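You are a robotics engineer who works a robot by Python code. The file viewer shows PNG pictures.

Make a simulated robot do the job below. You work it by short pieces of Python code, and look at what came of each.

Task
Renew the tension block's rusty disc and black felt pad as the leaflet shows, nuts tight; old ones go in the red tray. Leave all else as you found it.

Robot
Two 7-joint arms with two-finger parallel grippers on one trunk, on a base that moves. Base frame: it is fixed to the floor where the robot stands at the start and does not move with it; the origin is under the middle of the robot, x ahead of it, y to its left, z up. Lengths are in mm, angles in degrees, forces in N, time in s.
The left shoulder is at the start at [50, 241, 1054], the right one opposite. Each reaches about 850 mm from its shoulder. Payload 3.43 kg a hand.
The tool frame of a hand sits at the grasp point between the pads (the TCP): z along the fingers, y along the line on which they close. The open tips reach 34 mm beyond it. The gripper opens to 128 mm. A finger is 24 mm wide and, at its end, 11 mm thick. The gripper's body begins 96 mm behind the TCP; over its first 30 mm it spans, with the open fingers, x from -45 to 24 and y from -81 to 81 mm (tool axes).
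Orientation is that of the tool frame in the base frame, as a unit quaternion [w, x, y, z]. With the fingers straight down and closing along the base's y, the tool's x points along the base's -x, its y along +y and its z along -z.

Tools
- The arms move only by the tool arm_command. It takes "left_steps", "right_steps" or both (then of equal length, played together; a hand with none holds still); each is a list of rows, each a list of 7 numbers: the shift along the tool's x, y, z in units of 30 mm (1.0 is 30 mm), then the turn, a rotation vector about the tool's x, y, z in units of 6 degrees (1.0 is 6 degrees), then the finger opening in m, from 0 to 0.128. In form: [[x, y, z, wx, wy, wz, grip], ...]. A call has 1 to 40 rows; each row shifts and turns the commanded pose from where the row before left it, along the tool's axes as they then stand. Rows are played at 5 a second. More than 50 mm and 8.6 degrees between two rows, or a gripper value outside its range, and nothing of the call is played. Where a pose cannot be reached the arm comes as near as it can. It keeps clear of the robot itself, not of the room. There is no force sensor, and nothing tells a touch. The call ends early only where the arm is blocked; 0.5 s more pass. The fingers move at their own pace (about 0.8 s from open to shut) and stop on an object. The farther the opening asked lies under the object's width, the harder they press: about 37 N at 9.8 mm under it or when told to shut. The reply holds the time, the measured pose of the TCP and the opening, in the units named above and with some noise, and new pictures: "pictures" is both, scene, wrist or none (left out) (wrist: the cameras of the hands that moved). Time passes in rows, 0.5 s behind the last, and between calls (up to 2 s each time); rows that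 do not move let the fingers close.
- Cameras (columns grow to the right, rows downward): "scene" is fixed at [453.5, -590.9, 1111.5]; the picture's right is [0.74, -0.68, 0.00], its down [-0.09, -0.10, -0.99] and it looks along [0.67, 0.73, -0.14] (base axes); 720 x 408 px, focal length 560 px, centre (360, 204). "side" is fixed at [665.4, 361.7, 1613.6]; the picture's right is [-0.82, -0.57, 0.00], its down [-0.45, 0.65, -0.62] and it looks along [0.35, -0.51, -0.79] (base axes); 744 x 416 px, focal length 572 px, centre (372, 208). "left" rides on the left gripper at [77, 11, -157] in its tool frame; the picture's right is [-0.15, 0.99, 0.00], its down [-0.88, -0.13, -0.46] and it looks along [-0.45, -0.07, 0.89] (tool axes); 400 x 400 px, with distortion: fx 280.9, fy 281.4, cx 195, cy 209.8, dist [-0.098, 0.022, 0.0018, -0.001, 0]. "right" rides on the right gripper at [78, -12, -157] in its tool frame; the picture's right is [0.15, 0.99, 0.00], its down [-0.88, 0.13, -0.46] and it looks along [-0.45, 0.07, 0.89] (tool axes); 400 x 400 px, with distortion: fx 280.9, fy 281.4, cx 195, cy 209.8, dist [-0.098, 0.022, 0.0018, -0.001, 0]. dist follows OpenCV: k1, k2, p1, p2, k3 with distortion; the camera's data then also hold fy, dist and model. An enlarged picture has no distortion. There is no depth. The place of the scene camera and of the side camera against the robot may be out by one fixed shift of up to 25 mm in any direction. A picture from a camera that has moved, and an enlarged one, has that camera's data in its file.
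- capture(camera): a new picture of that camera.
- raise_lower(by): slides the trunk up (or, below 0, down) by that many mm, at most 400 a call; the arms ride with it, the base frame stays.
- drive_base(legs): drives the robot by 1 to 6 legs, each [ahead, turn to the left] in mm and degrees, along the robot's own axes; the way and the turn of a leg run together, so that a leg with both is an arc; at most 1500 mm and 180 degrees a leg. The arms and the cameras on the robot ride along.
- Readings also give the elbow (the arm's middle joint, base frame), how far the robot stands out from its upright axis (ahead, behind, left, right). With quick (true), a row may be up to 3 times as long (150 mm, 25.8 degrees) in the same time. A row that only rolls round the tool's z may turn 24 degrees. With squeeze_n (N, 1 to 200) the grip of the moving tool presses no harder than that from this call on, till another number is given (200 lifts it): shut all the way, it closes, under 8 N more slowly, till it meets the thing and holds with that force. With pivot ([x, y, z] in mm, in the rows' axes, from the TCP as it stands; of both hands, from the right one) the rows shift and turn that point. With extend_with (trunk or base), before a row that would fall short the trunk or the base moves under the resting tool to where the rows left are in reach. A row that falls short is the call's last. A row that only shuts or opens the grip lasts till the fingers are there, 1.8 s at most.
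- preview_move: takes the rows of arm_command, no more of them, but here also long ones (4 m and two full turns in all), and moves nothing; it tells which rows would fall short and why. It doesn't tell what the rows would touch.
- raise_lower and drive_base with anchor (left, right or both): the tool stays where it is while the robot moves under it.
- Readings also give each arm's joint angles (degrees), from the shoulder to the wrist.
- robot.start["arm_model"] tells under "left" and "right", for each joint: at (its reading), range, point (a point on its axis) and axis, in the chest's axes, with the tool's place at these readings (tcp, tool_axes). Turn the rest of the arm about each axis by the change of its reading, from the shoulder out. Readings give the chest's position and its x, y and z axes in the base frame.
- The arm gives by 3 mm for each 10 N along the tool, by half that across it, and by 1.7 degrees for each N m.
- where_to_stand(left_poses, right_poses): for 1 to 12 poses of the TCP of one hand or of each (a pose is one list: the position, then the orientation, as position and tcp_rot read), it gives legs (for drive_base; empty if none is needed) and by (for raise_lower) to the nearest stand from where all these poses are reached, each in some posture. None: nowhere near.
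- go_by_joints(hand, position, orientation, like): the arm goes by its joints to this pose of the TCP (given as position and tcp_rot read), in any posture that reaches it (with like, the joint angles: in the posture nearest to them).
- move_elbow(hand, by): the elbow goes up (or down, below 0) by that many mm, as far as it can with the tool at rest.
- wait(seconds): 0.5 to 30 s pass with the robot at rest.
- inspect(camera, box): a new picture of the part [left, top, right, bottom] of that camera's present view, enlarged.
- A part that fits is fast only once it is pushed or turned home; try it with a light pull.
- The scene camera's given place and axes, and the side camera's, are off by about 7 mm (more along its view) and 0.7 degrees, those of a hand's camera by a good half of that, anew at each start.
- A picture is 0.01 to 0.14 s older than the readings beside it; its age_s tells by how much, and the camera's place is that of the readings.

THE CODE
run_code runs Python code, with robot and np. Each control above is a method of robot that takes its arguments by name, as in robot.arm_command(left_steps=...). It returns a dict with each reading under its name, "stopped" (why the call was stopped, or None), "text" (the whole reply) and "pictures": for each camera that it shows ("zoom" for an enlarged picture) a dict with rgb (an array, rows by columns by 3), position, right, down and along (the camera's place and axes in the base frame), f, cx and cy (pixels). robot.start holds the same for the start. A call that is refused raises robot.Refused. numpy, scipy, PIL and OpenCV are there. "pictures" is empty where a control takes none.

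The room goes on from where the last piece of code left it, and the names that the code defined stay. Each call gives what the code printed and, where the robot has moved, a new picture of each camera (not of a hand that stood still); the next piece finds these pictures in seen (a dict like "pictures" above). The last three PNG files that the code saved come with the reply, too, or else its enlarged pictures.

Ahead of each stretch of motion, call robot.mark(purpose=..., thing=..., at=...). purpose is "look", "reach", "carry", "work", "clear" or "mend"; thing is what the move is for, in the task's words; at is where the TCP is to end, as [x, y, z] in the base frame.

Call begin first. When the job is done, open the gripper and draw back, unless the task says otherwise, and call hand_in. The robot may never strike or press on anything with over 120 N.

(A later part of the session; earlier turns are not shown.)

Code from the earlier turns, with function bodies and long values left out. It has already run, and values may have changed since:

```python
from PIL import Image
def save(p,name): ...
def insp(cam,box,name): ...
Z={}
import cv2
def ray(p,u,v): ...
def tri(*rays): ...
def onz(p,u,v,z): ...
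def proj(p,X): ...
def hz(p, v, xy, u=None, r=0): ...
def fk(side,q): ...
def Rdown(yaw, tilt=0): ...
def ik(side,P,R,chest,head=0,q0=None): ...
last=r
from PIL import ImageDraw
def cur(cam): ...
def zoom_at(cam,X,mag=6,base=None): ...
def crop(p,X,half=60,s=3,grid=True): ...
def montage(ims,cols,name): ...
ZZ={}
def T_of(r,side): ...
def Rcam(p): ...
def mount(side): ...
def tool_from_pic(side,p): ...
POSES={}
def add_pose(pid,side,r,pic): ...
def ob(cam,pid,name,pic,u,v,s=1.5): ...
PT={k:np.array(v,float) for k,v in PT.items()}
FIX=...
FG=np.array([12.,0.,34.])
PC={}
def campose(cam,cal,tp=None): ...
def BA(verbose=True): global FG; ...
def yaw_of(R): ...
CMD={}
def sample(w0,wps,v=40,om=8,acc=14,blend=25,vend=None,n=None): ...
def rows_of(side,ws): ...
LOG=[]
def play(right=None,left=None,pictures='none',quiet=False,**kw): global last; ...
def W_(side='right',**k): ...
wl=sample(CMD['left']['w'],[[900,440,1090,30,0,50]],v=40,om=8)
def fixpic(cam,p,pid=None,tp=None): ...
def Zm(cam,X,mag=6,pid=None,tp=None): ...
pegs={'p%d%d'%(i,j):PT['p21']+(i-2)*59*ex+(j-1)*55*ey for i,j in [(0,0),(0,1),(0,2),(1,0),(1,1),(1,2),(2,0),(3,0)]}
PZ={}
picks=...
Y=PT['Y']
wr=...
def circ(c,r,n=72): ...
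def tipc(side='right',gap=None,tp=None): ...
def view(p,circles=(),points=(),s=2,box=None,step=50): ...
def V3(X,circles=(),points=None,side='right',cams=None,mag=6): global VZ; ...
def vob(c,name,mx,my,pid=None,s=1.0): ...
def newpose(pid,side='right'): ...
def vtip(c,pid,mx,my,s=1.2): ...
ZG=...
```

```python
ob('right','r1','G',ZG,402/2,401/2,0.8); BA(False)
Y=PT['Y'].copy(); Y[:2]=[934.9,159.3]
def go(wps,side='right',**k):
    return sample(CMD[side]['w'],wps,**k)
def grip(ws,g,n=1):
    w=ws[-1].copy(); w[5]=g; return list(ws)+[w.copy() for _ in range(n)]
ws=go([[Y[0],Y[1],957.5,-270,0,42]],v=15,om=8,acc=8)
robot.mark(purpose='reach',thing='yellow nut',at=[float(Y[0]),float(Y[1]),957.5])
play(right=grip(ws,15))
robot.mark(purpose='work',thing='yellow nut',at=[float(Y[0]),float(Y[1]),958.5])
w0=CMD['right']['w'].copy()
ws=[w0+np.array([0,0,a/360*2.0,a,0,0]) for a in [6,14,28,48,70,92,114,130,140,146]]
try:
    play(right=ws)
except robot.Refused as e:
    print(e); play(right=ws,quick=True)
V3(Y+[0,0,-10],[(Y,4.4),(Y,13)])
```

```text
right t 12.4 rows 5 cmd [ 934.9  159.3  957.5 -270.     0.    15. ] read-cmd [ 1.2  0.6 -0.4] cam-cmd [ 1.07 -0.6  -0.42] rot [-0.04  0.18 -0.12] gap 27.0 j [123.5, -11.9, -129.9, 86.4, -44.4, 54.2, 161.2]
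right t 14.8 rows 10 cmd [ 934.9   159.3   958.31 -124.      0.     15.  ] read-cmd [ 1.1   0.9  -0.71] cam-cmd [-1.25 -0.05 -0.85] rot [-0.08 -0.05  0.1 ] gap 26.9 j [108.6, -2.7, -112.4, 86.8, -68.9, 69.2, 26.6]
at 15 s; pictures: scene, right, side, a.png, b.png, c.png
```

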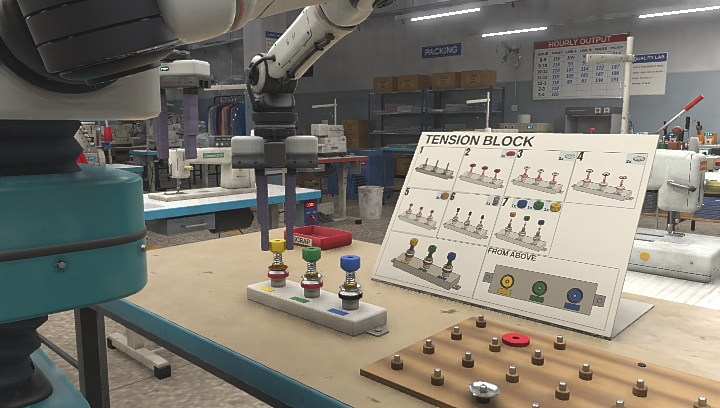

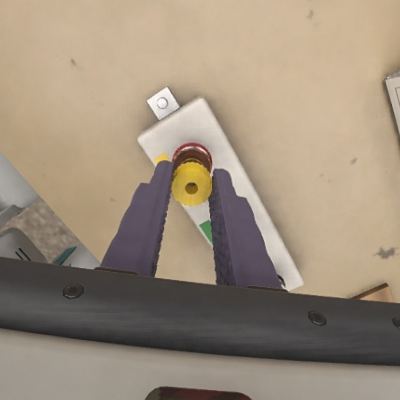

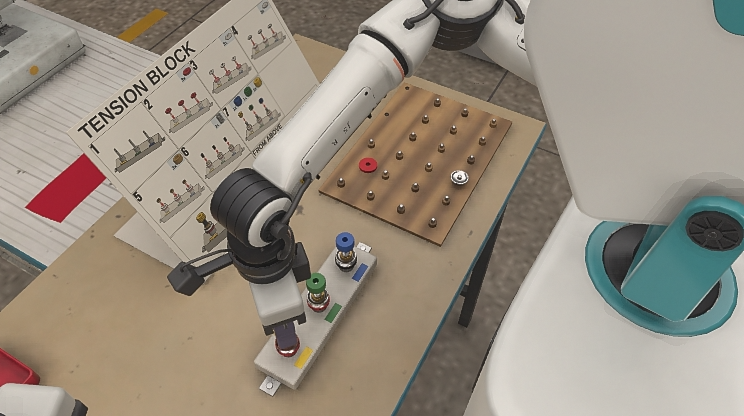

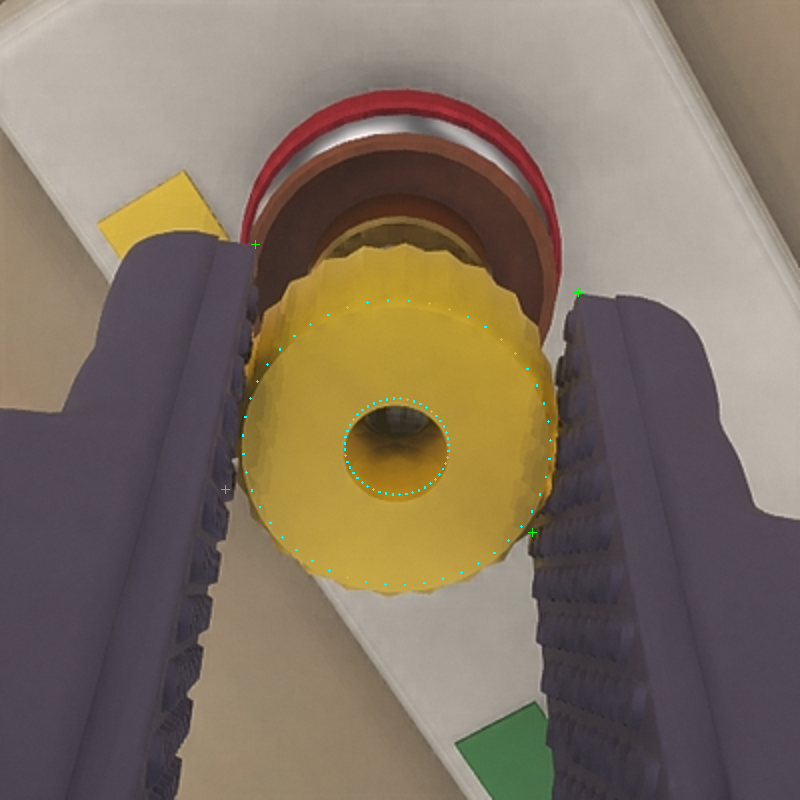

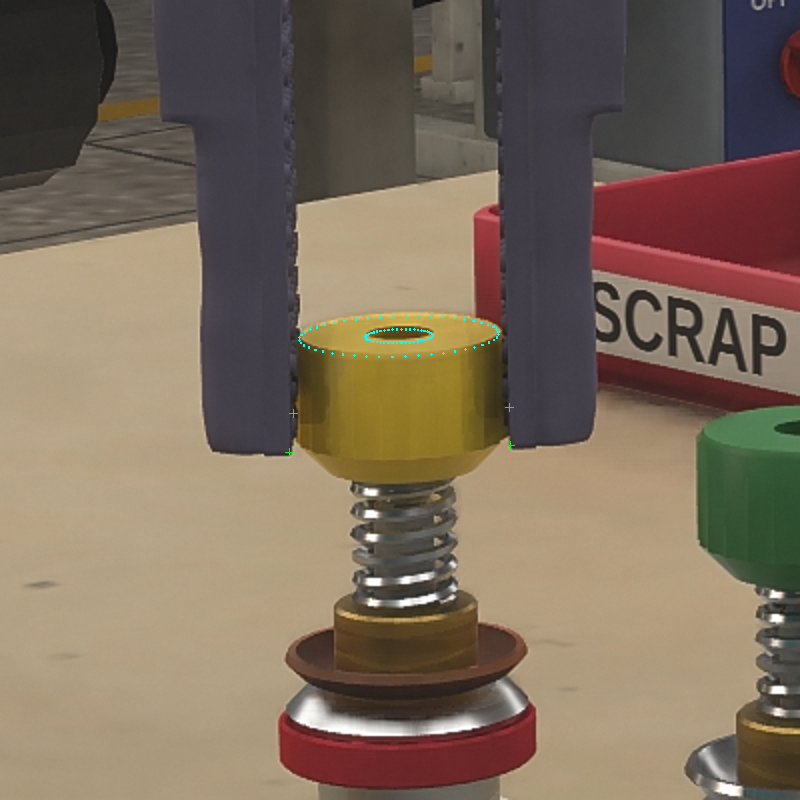

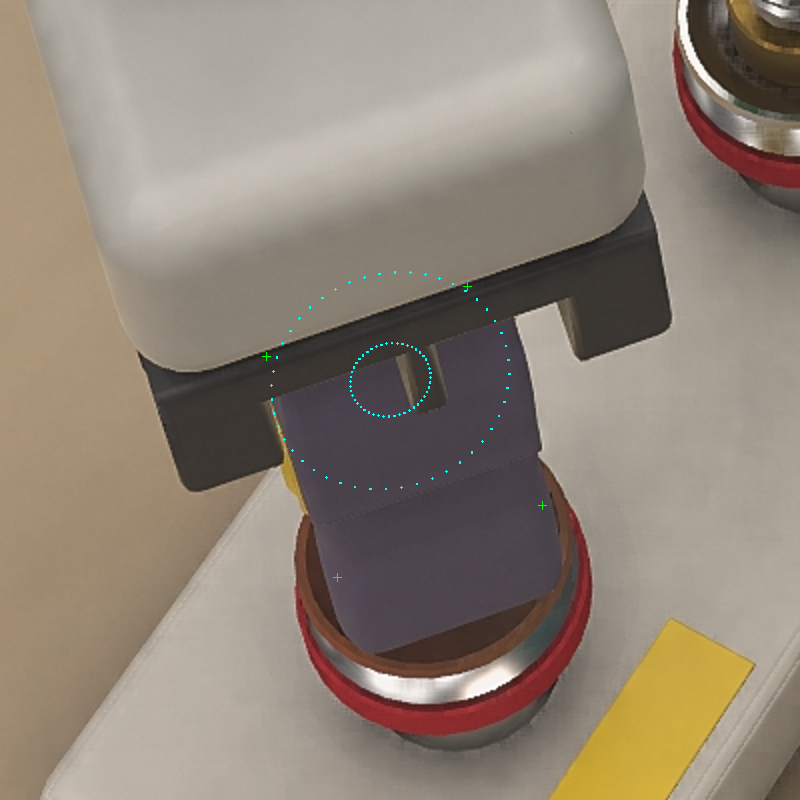

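```python
def holez(p,X,dz=(-2,12)):
    # height of the nut's top from the dark hole in the scene camera
    g=p['rgb'].astype(np.float32).sum(2); best=[]
    a=np.linspace(0,2*np.pi,40,endpoint=False)
    from scipy.ndimage import map_coordinates
    zs=np.arange(dz[0],dz[1],0.05)
    for z in zs:
        def ring(r):
            uv=np.array([proj(p,X+[r*np.cos(t),r*np.sin(t),z]) for t in a]); return map_coordinates(g,[uv[:,1]-.5,uv[:,0]-.5],order=1).mean()
        best.append(ring(6.5)+ring(8.5)-ring(1.5)-ring(3))
    best=np.array(best); k=best.argmax(); w=np.clip(best-0.85*best[k],0,None)*(np.abs(zs-zs[k])<1)
    return float(X[2]+(zs*w).sum()/w.sum())
def nutz(n): return holez(Zm('scene',PT[n],6),PT[n])
NZ0={'Y':holez(fixpic('scene',Z['y']),PT['Y']),'G':holez(fixpic('scene',Z['g']),PT['G']),'B':holez(fixpic('scene',Z['b']),PT['B'])}
print(NZ0,nutz('Y'),nutz('G'),nutz('B'))
def turn(total,pitch,w0=None,step=23):
    w0=CMD['right']['w'].copy() if w0 is None else w0
    n=int(np.ceil(abs(total)/step))+2
    inc=np.ones(n); inc[0]=inc[-1]=0.35; inc[1]=inc[-2]=0.75
    a=np.cumsum(inc)/inc.sum()*total
    return [w0+np.array([0,0,x/360*pitch,x,0,0]) for x in a]
ws=turn(184,1.0)
play(right=ws)
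print(nutz('Y')-NZ0['Y'])
V3(Y+[0,0,-10],[(Y,4.4),(Y,13)],cams=('right','scene'))
```

```text
{'Y': 936.7599656609051, 'G': 936.7728943860931, 'B': 936.8365387576212} 937.2721620595913 936.7794881809075 936.8356363326823
right t 17.1 rows 10 cmd [934.9  159.3  958.82  60.     0.    15.  ] read-cmd [ 0.7  -1.3  -1.22] cam-cmd [-0.41 -0.53 -0.88] rot [0.1  0.17 0.26] gap 26.9 j [97.2, 0.5, -99.9, 86.4, -81.8, 80.8, -154.8]
1.1506643244194947
at 17 s; pictures: scene, right, side, a.png, b.png
```

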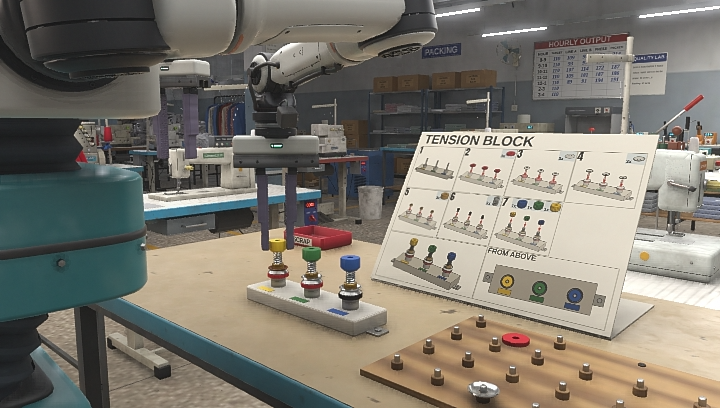

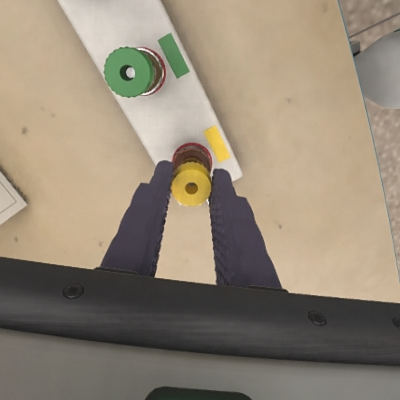

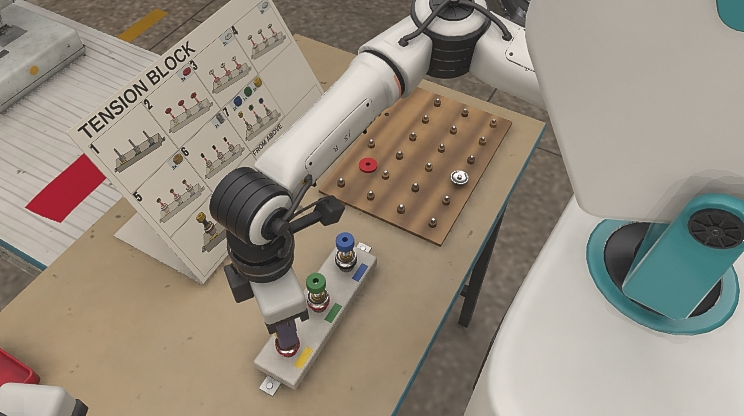

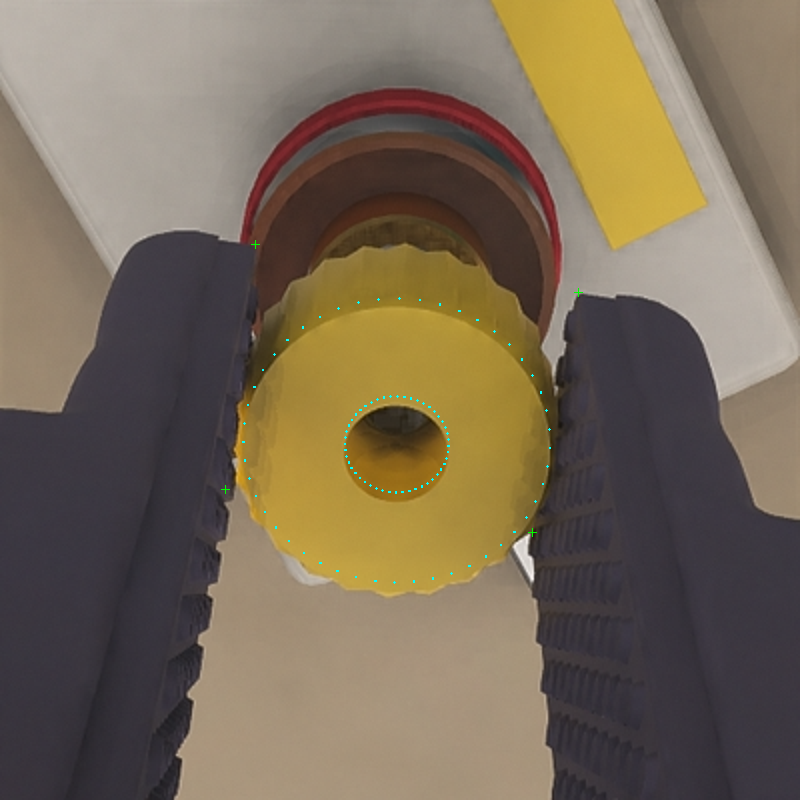

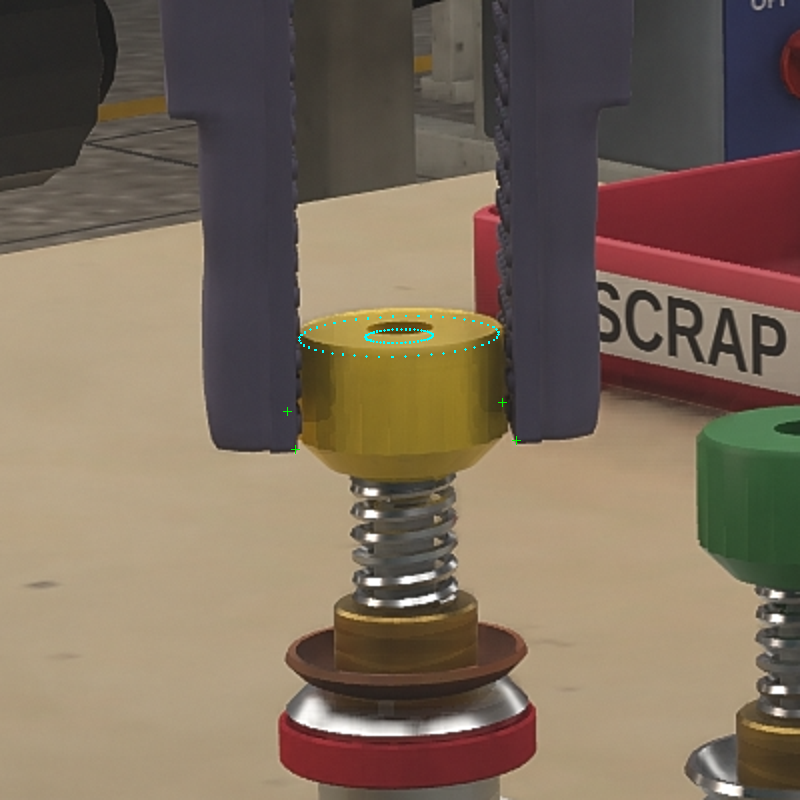

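```python
def unscrew_stroke(n,zn,y0=-275,y1=70,lead=1.5):
    # zn: present nut top height
    w=W_(g=37); ws=[w]
    back=turn(y0-w[3],0,w); zt=zn+20.7
    for i,b in enumerate(back): b[2]=w[2]+(zt-w[2])*(i+1)/len(back)
    ws=grip(ws+back,15)
    fw=turn(y1-y0,1.25,ws[-1])
    for i,b in enumerate(fw): b[2]+=lead*min(1,(i+1)/8)
    play(right=ws+fw)
    z=nutz(n); print('nut rise',round(z-NZ0[n],2),'this stroke',round(z-zn,2),'thread alone',round((y1-y0)/360*1.25,2)); return z
zn=nutz('Y')
robot.mark(purpose='work',thing='yellow nut',at=[float(Y[0]),float(Y[1]),961])
zn=unscrew_stroke('Y',zn)
V3(Y+[0,0,-10],[(Y,4.4),(Y,13)],cams=('scene',))
```

```text
right t 26.1 rows 36 cmd [934.9  159.3  961.31  70.     0.    15.  ] read-cmd [ 0.6   0.3  -1.21] cam-cmd [-0.67  0.66 -1.4 ] rot [-0.06  0.02  0.24] gap 26.2 j [97.3, 0.6, -99.2, 86.7, -82.2, 81.5, -164.5]
nut rise 2.36 this stroke 1.21 thread alone 1.2
at 26 s; pictures: scene, right, side, a.png
```

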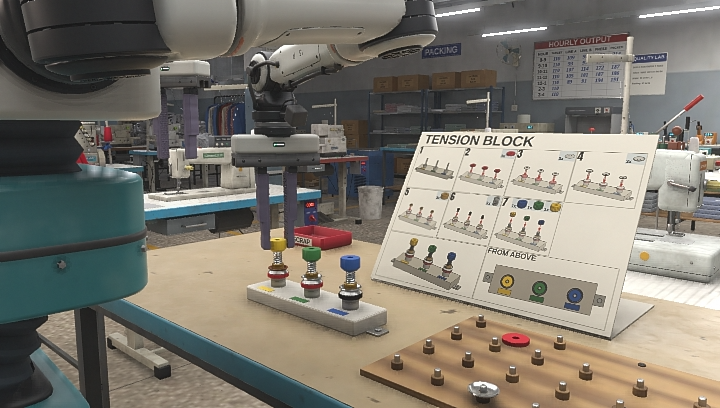

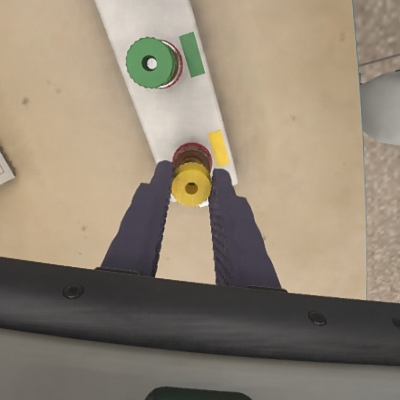

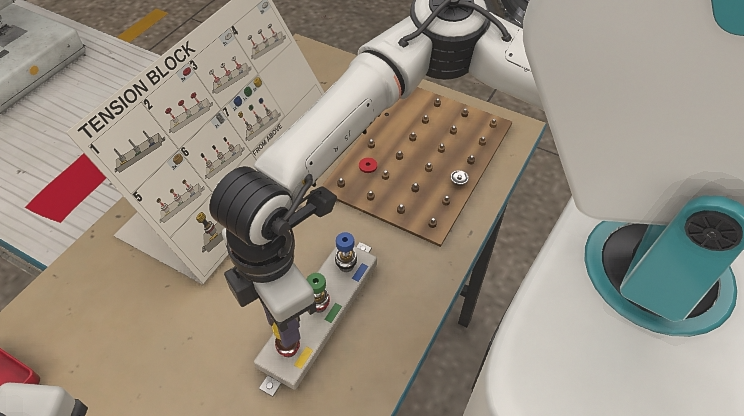

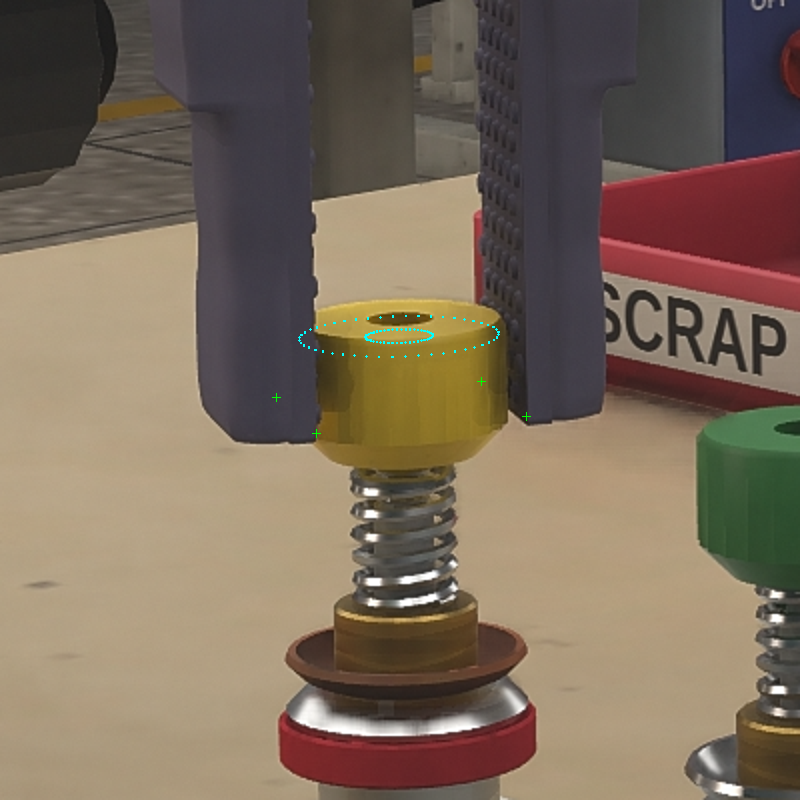

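```python
for k in range(3):
    z=unscrew_stroke('Y',zn); free=z-zn>1.8; zn=z
    if free or z-NZ0['Y']<2.8: break
V3(Y+[0,0,-10],[(Y,4.4),(Y,13)],cams=('right','scene'))
```

```text
right t 34.5 rows 36 cmd [934.9  159.3  962.52  70.     0.    15.  ] read-cmd [ 1.2   0.3  -1.92] cam-cmd [-1.04 -0.51 -2.04] rot [-0.07  0.1   0.12] gap 26.8 j [97.3, 0.6, -99.3, 86.6, -81.9, 81.4, -164.5]
nut rise 3.56 this stroke 1.2 thread alone 1.2
right t 43.3 rows 36 cmd [934.9  159.3  963.72  70.     0.    15.  ] read-cmd [ 0.7   0.9  -0.42] cam-cmd [-0.02 -0.15 -0.43] rot [-0.    0.05 -0.01] gap 26.0 j [97.3, 0.6, -99.0, 86.6, -82.1, 81.6, -164.3]
nut rise 4.75 this stroke 1.19 thread alone 1.2
right t 51.9 rows 36 cmd [934.9  159.3  964.91  70.     0.    15.  ] read-cmd [-0.3  -0.2  -0.01] cam-cmd [-0.88  0.14  0.18] rot [-0.23 -0.01  0.09] gap 26.6 j [96.9, 0.6, -98.0, 86.4, -82.5, 82.9, -164.4]
nut rise 6.97 this stroke 2.22 thread alone 1.2
at 52 s; pictures: scene, right, side, a.png, b.png
```

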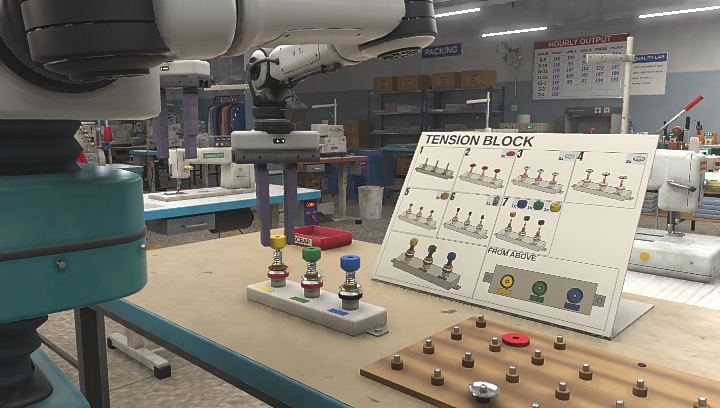

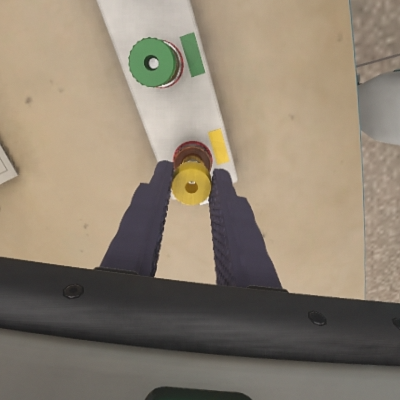

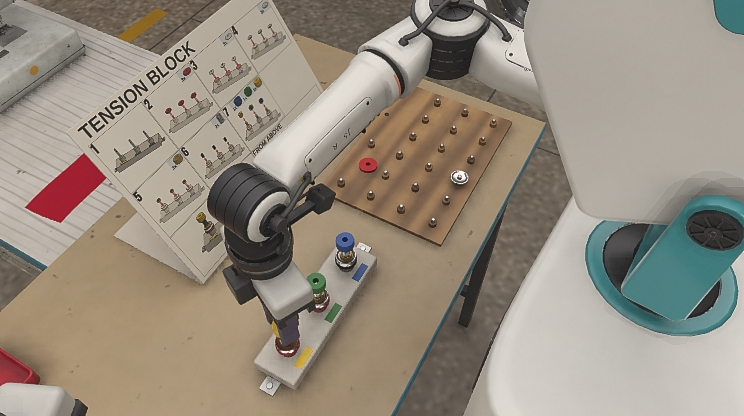

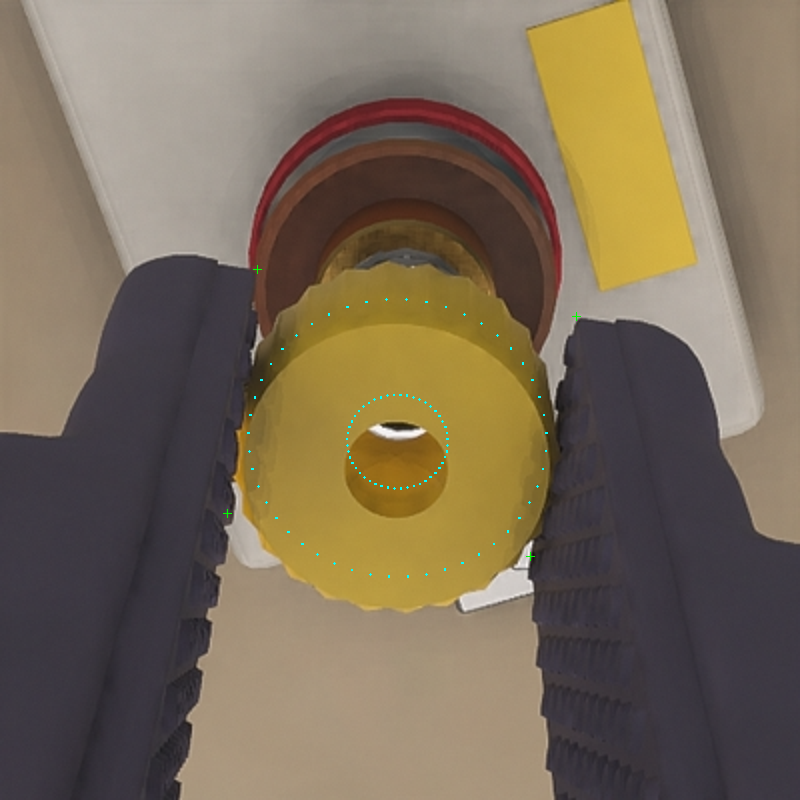

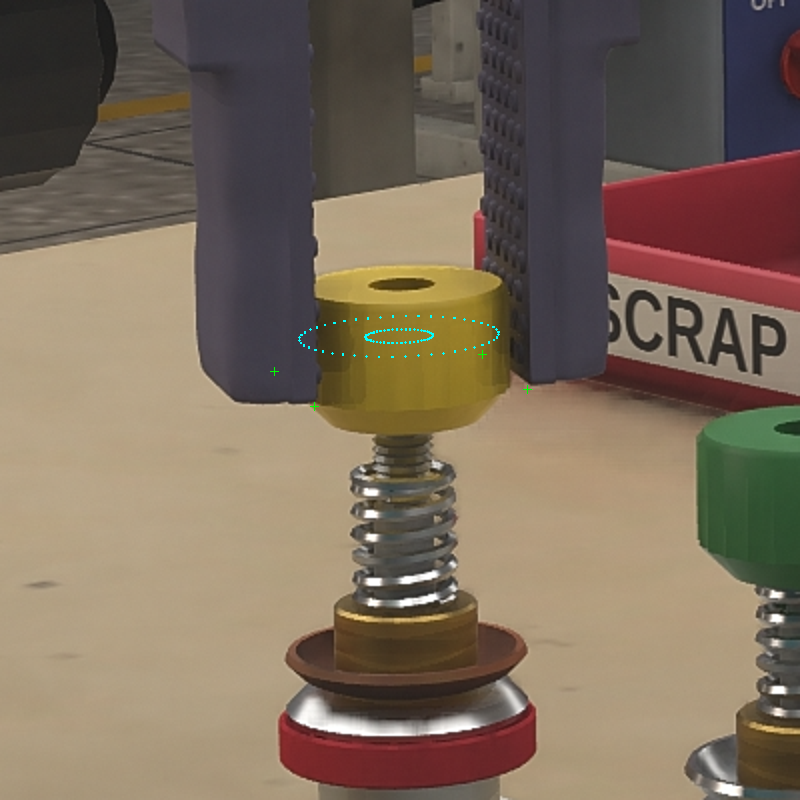

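```python
def prof(p,xy,items):
    return {n:round(hz(p,v,xy,r=r),2) for n,v,r in items}
zb=fixpic('scene',Z['b'])
print(prof(zb,PT['B'][:2],[('nut top',46,0),('nut side bottom',123,14),('nut bottom',137,10),('spacer top',222,9.5),('upper rim top',250,16),('upper rim bottom',257,16),('lower rim',286,16),('pad top',292,17),('pad bottom',317,17),('block top',379,12)]))
zp=fixpic('scene',Z['pad'])
print(prof(zp,PT['p21'][:2],[('pin top',160,0),('pin foot',225,3.5),('collar foot',291,7)]), prof(zp,PT['pad'][:2],[('pad top',161,0),('pad bottom',247,17)]))
pg=PT['p20']
ws=go([[Y[0],Y[1],1000,70,0,15],[pg[0]-10,-70,1000,-20,0,15],[pg[0],pg[1],960,-35,0,15],[pg[0],pg[1],908,-35,0,15]],v=36,om=8,acc=9,blend=[22,50,30])
for w in ws: print(w)
print(robot.preview_move(right_steps=rows_of('right',ws))['text'])
```

```text
{'nut top': 936.85, 'nut side bottom': 923.06, 'nut bottom': 918.86, 'spacer top': 899.52, 'upper rim top': 895.12, 'upper rim bottom': 893.54, 'lower rim': 887.0, 'pad top': 885.96, 'pad bottom': 880.31, 'block top': 864.54}
{'pin top': 864.02, 'pin foot': 856.24, 'collar foot': 848.38} {'pad top': 854.29, 'pad bottom': 848.44}
[934.9  159.3  970.31  70.     0.    15.  ]
[934.97 159.01 983.86  69.89   0.    15.  ]
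[937.2  150.17 999.49  66.42   0.    15.  ]
[ 941.49  133.14 1000.     59.73    0.     15.  ]
[ 946.4   113.63 1000.     52.07    0.     15.  ]
[ 951.31   94.11 1000.     44.41    0.     15.  ]
[ 956.23   74.58 1000.     36.75    0.     15.  ]
[ 961.14   55.06 1000.     29.09    0.     15.  ]
[ 966.06   35.54 1000.     21.43    0.     15.  ]
[ 970.97   16.02 1000.     13.76    0.     15.  ]
[ 975.89   -3.5  1000.      6.1     0.     15.  ]
[ 980.8   -23.02 1000.     -1.56    0.     15.  ]
[985.72 -42.57 999.97  -9.22   0.    15.  ]
[990.66 -64.85 997.02 -16.88   0.    15.  ]
[995.63 -93.67 986.93 -24.48   0.    15.  ]
[ 999.77 -124.04  971.19  -30.7     0.     15.  ]
[1002.23 -142.68  948.43  -34.39    0.     15.  ]
[1002.63 -145.74  926.96  -35.      0.     15.  ]
[1002.63 -145.74  913.4   -35.      0.     15.  ]
[1002.63 -145.74  908.    -35.      0.     15.  ]
every row is in reach
at 52 s; pictures: scene, side
```

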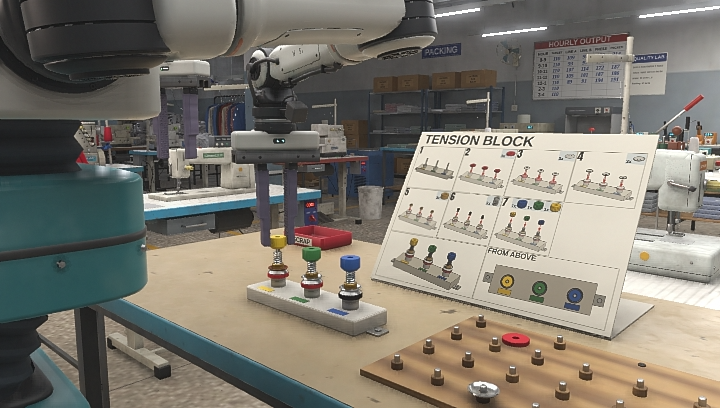

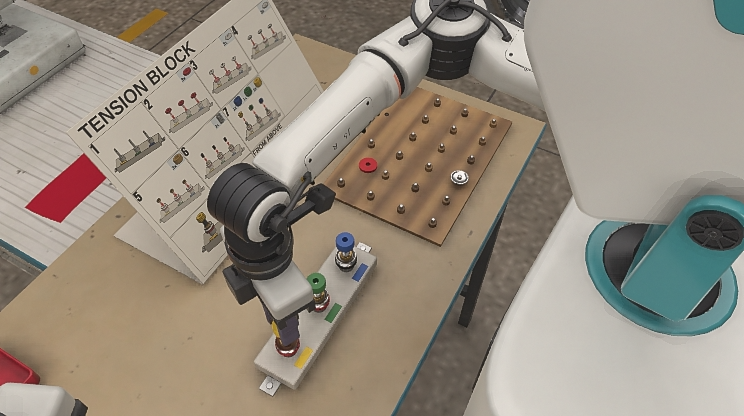

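```python
robot.mark(purpose='carry',thing='yellow nut',at=[float(pg[0]),float(pg[1]),895.5])
play(right=ws)
w=CMD['right']['w']; nt=w[:3]-[0,0,21.2]
V3(pg+[0,0,8],[(nt,4.4),(nt,13),(nt-[0,0,18],10),(pg,2.5),(pg-[0,0,7.9],7)])
```

```text
right t 56.2 rows 20 cmd [1002.63 -145.74  908.    -35.      0.     15.  ] read-cmd [ 0.07 -1.36  0.  ] cam-cmd [ 0.19 -0.9   0.94] rot [-0.05 -0.01  0.2 ] gap 26.6 j [98.0, 46.8, -111.0, 100.5, -87.3, 74.1, -92.1]
at 56 s; pictures: scene, right, side, a.png, b.png, c.png
```

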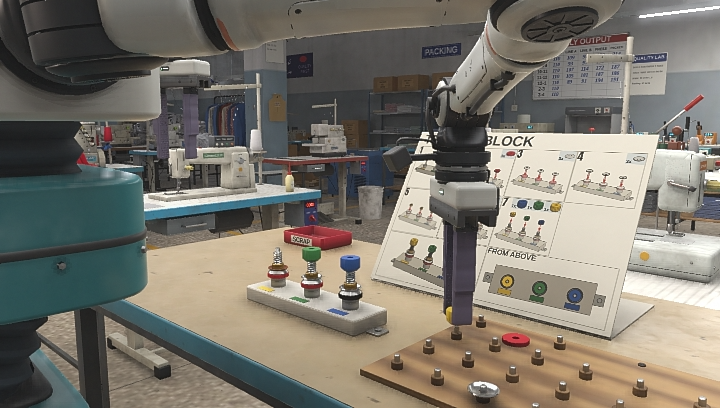

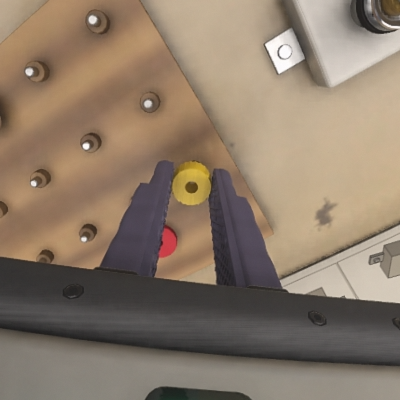

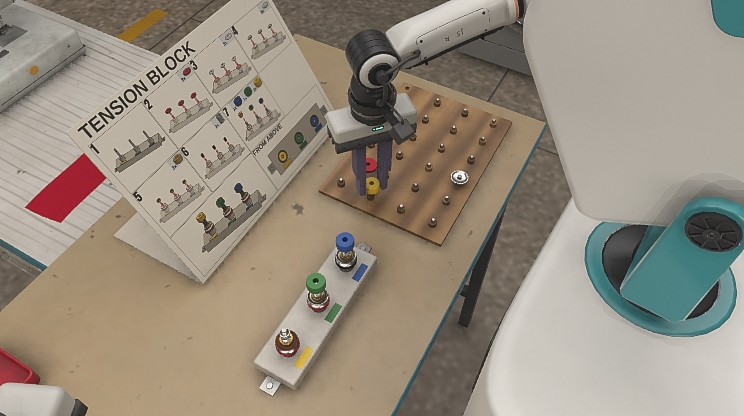

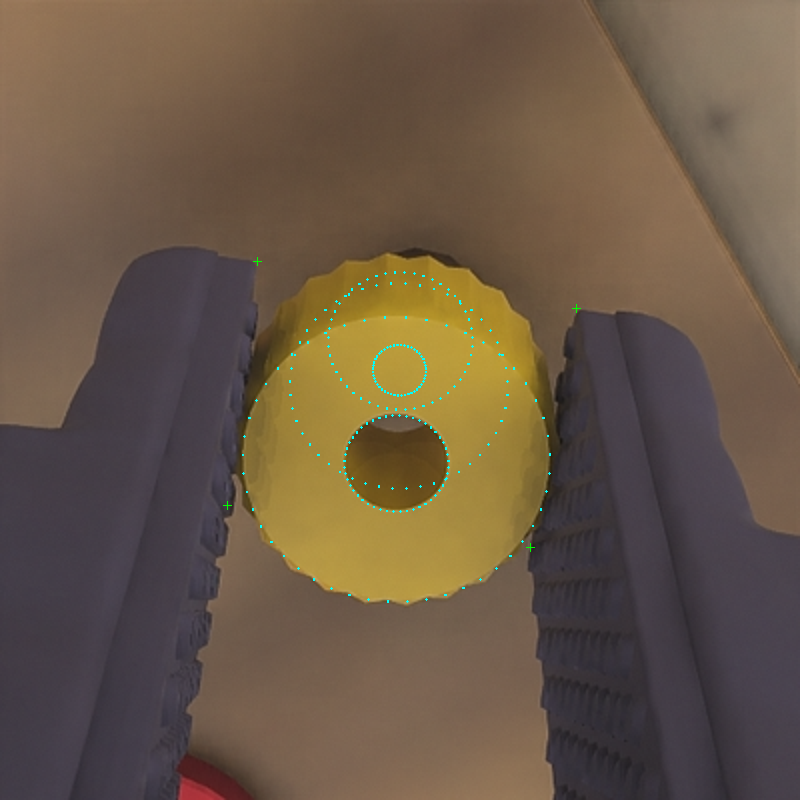

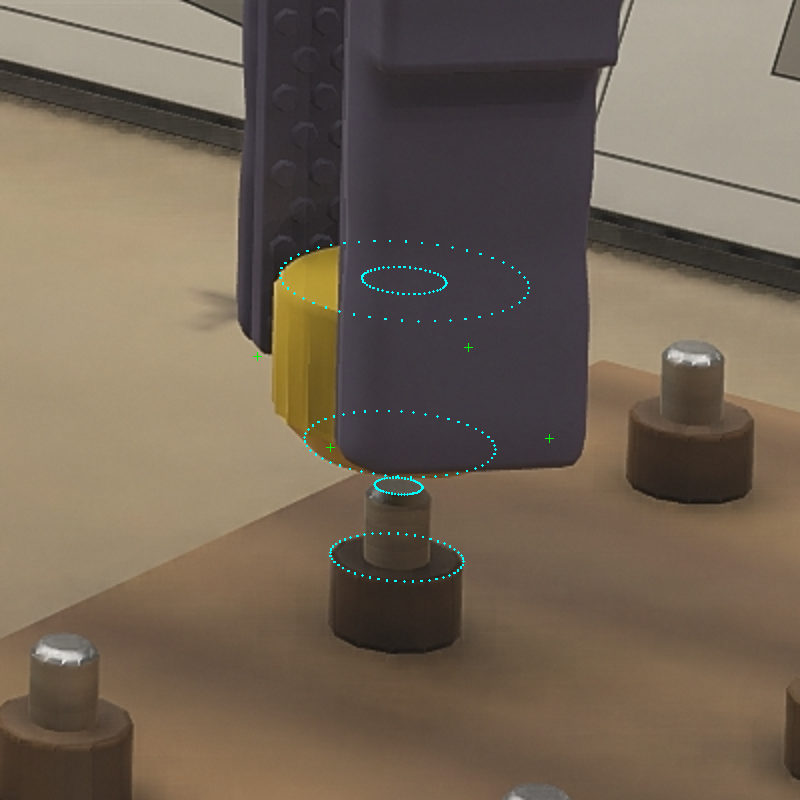

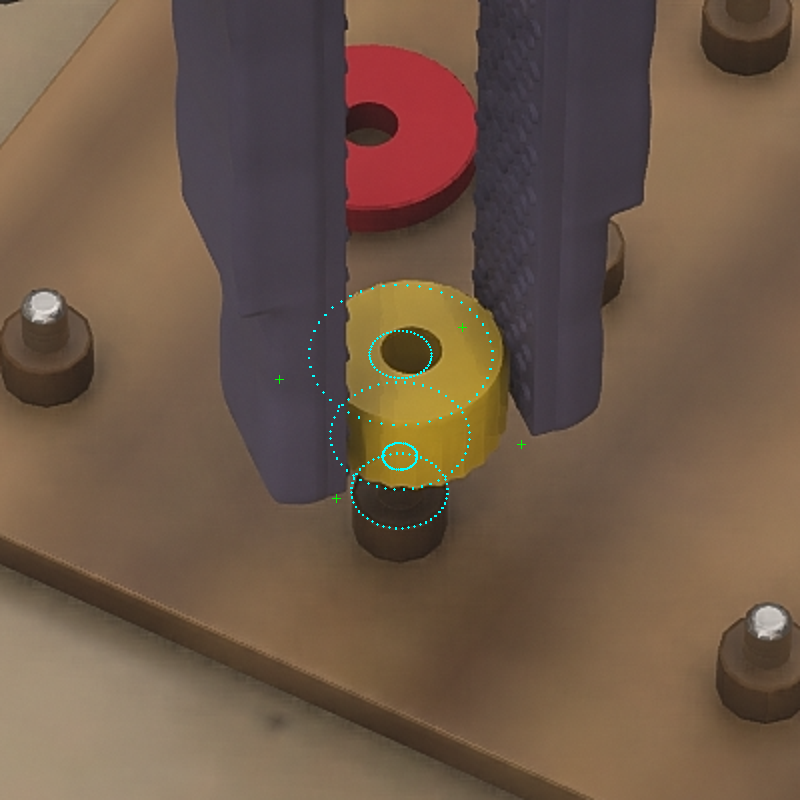

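```python
newpose('r2')
vob('side',('t','r2',0,0,21.2),411,350); vob('right',('t','r2',0,0,21.2),396.5,462.5,'r2',1)
vtip('side','r2',533,436,2); vtip('side','r2',348,491,2.5); vtip('scene','r2',268,354,2.5)
HP={}
def pegviews(names,cam='right',half=50):
    ims=[]
    for k in names:
        HP[k]=Zm(cam,PT[k],6); ims.append(crop(HP[k],PT[k],half,3))
    montage(ims,3,'a.png')
def pegobs(names,picks,pid,cam='right',half=50):
    for k,(mx,my) in zip(names,picks):
        u,v=proj(HP[k],PT[k]); ob(cam,pid,k,HP[k],int(u)-half+(mx%(6*half))/3,int(v)-half+(my%(6*half))/3,1.0)
nm=['p10','p00','p01','p11','p12','p22']; pegviews(nm)
```

```text
at 56 s; pictures: a.png
```

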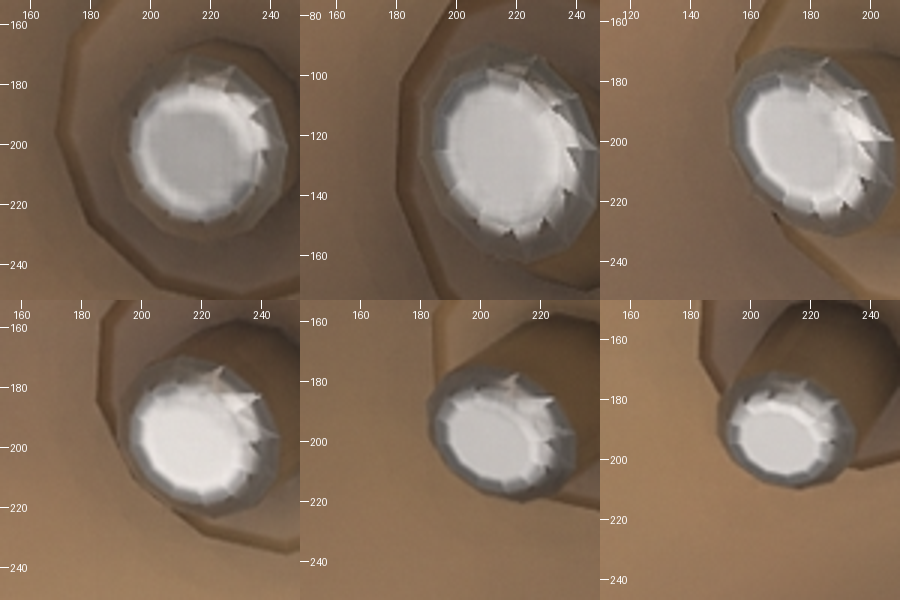

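```python
pegobs(nm,[(190,154),(498,154),(796,144),(185,443),(490,443),(778,441)],'r2')
BA(); print(PC)
print([ (round(l[1],1),l[3].round(1).tolist(),l[4].round(1).tolist()) for l in LOG if l[0]=='right'])
```

```text
cost 24.503930517482516 131 shift [-8.58 10.85  9.55] finger [11.7   0.79 33.8 ]
scene [-0.74 16.76  7.89 -0.31 -0.69 -0.13] [1.4  1.14 0.99 0.07 0.09 0.06]
side [-14.42  13.75  15.53  -0.32   0.44   0.01] [1.51 1.33 1.51 0.09 0.11 0.08]
left [ 4.04 -1.13 -2.85 -0.07  0.22  0.3 ] [0.58 0.54 0.63 0.14 0.13 0.1 ]
right [-5.37  2.83  4.4  -0.1   0.1  -0.29] [0.35 0.34 0.43 0.1  0.09 0.07]
Y [935.08 159.79 936.97] [0.37 0.4  0.47]
G [942.43  80.11 936.85] [0.33 0.35 0.49]
B [949.59   0.29 936.9 ] [0.35 0.37 0.49]
pad [1048.38 -203.05  854.11] [0.53 0.53 0.6 ]
p21 [1007.98 -199.66  863.88] [0.49 0.52 0.54]
p22 [1012.91 -254.41  863.89] [0.5  0.55 0.54]
p00 [ 883.93 -155.83  863.9 ] [0.41 0.43 0.53]
p01 [ 888.78 -210.47  863.9 ] [0.44 0.5  0.53]
p02 [ 893.71 -265.22  863.92] [0.5  0.56 0.54]
p10 [ 943.5  -150.55  863.92] [0.38 0.42 0.53]
p11 [ 948.32 -205.2   863.92] [0.42 0.48 0.54]
p12 [ 953.33 -259.83  863.88] [0.47 0.55 0.54]
p20 [1003.02 -145.15  863.93] [0.44 0.45 0.53]
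p30 [1062.75 -139.68  863.92] [0.5  0.48 0.53]
{'r0': array([-0.  ,  0.14, -0.18,  0.01, -0.01, -0.01]), 'l0': array([ 0.12, -0.07, -0.08,  0.01, -0.01,  0.01]), 'r1': array([ 0.19,  0.47, -0.09,  0.  , -0.01, -0.02]), 'r2': array([-0.31, -0.59,  0.36, -0.01,  0.02,  0.05])}
[(10.3, [1.1, -0.1, 0.3], [-0.4, -1.3, -0.4]), (12.4, [1.2, 0.6, -0.4], [1.1, -0.6, -0.4]), (14.8, [1.1, 0.9, -0.7], [-1.3, -0.0, -0.8]), (17.1, [0.7, -1.3, -1.2], [-0.4, -0.5, -0.9]), (26.1, [0.6, 0.3, -1.2], [-0.7, 0.7, -1.4]), (34.5, [1.2, 0.3, -1.9], [-1.0, -0.5, -2.0]), (43.3, [0.7, 0.9, -0.4], [-0.0, -0.1, -0.4]), (51.9, [-0.3, -0.2, -0.0], [-0.9, 0.1, 0.2]), (56.2, [0.1, -1.4, 0.0], [0.2, -0.9, 0.9])]
at 56 s; pictures: none, as the robot has not moved
```

```python
OFFP=np.array([0.3,0.6,-0.35]); OFFY=np.array([-0.2,-0.45,0.1])   # command minus true place, at the pegs and at the yellow post
pg=PT['p20']+OFFP
ws=go([[pg[0],pg[1],905.5,-35,0,15],[pg[0],pg[1],895.1,-35,0,15]],v=5,acc=4,blend=1)
play(right=ws)
w=CMD['right']['w']; nt=PT['p20']+[0,0,-7.9+18]
V3(nt,[(nt,4.4),(nt,13)],cams=('side','scene'))
```

```text
right t 57.3 rows 4 cmd [1003.32 -144.55  895.1   -35.      0.     15.  ] read-cmd [ 0.88  0.35 -0.1 ] cam-cmd [ 1.52 -1.81  0.83] rot [-0.06  0.01  0.28] gap 26.6 j [96.4, 46.0, -111.3, 99.5, -88.3, 72.9, -92.0]
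at 57 s; pictures: scene, right, side, a.png, b.png
```

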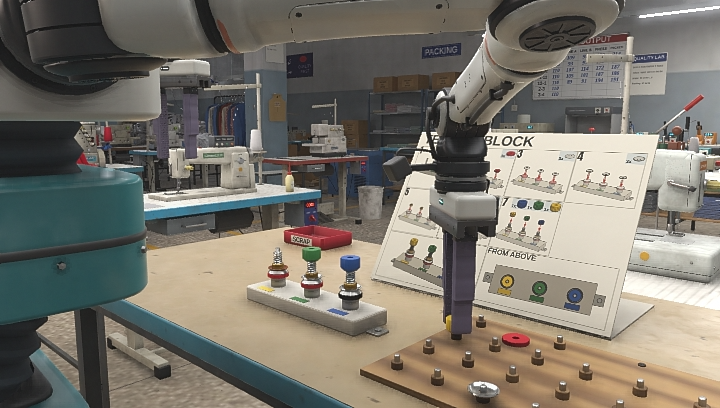

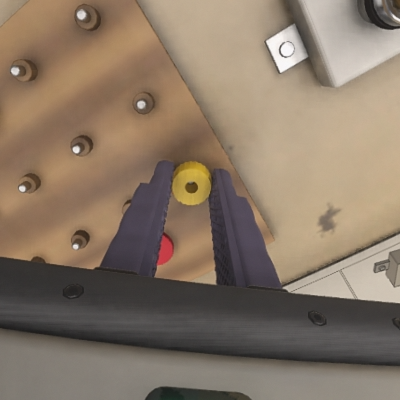

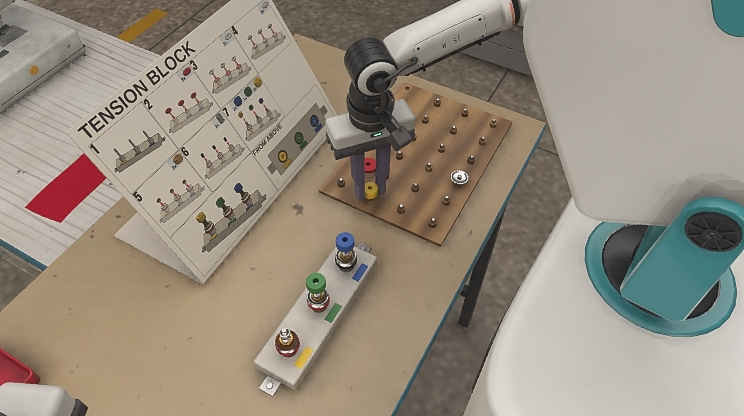

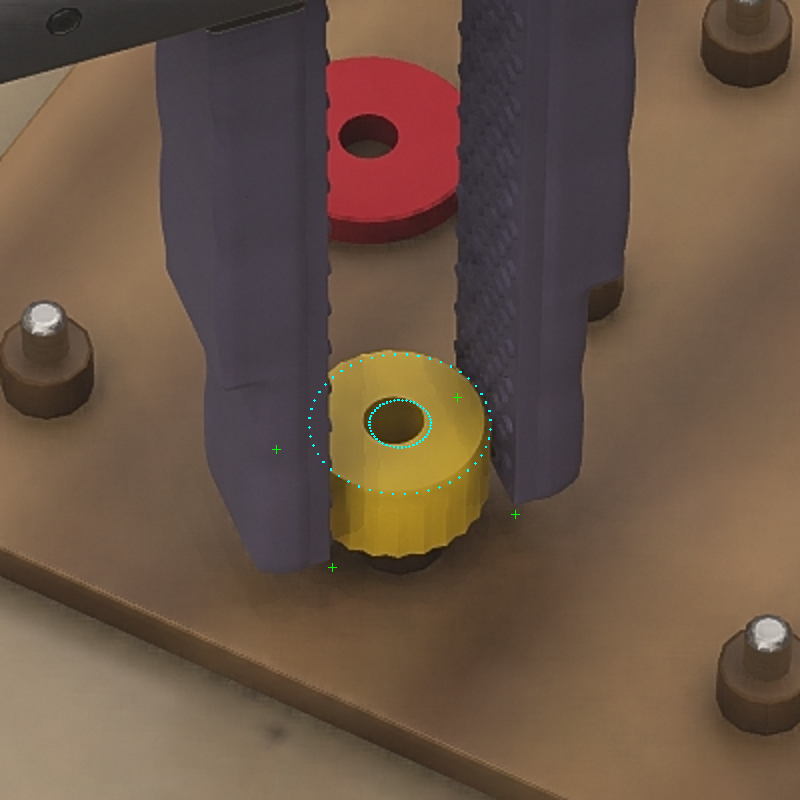

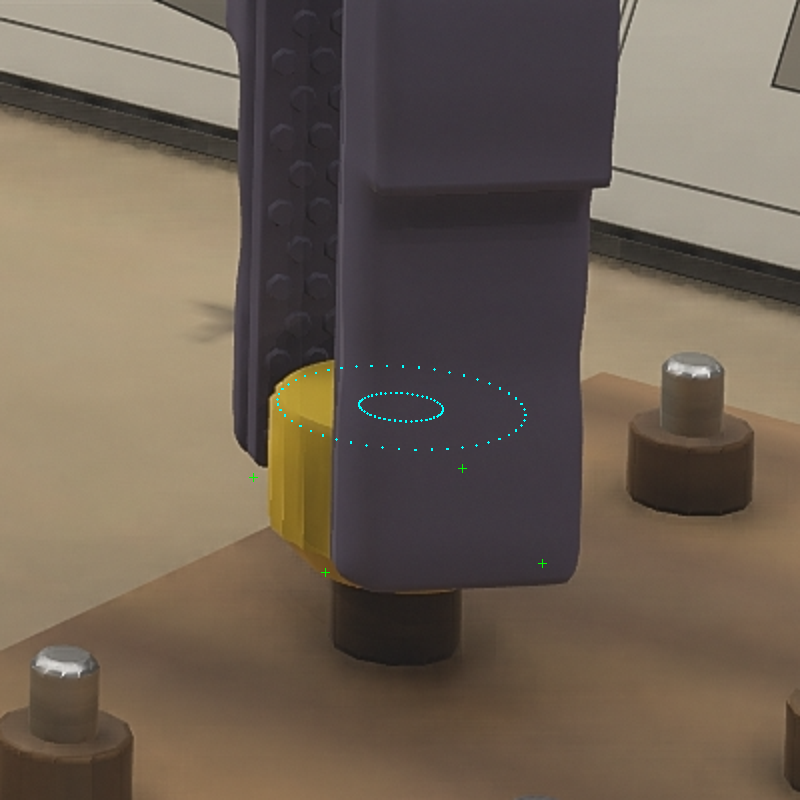

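```python
p_old=VZ['side']; p_new=Zm('side',nt,6)
def shift(a,b,box):
    A=cv2.cvtColor(a['rgb'],cv2.COLOR_RGB2GRAY).astype(np.float32)[box[1]:box[3],box[0]:box[2]];B=cv2.cvtColor(b['rgb'],cv2.COLOR_RGB2GRAY).astype(np.float32)[box[1]:box[3],box[0]:box[2]]
    return cv2.phaseCorrelate(A,B,cv2.createHanningWindow(A.shape[::-1],cv2.CV_32F))
print(shift(p_old,p_new,(310,150,440,290)))
Yc=PT['Y']+OFFY
robot.mark(purpose='reach',thing='yellow post spring',at=[float(Yc[0]),float(Yc[1]),941])
w=W_(g=38)
ws=[w]+sample(w,[[w[0],w[1],950,-35,0,38],[w[0]-12,-75,992,-55,0,36],[Yc[0],Yc[1],992,-126,0,28],[Yc[0],Yc[1],941,-126,0,28]],v=38,om=8.2,acc=12,blend=[35,40,22],vend=8)
play(right=ws)
sp=np.array([*PT['Y'][:2],918.9])
V3(sp-[0,0,8],[(sp,7.15),(sp+[0,0,8],3)],cams=('right','scene'))
```

```text
((0.4949672565951033, 0.012118696499413772), 0.998209505022308)
right t 62.2 rows 19 cmd [ 934.88  159.34  941.   -126.      0.     28.  ] read-cmd [-0.58 -0.44  2.3 ] cam-cmd [-0.81  0.25  1.55] rot [-0.06 -0.19 -0.  ] gap 28.4 j [103.1, -1.7, -109.2, 86.8, -75.2, 71.8, 30.6]
at 62 s; pictures: scene, right, side, a.png, b.png
```

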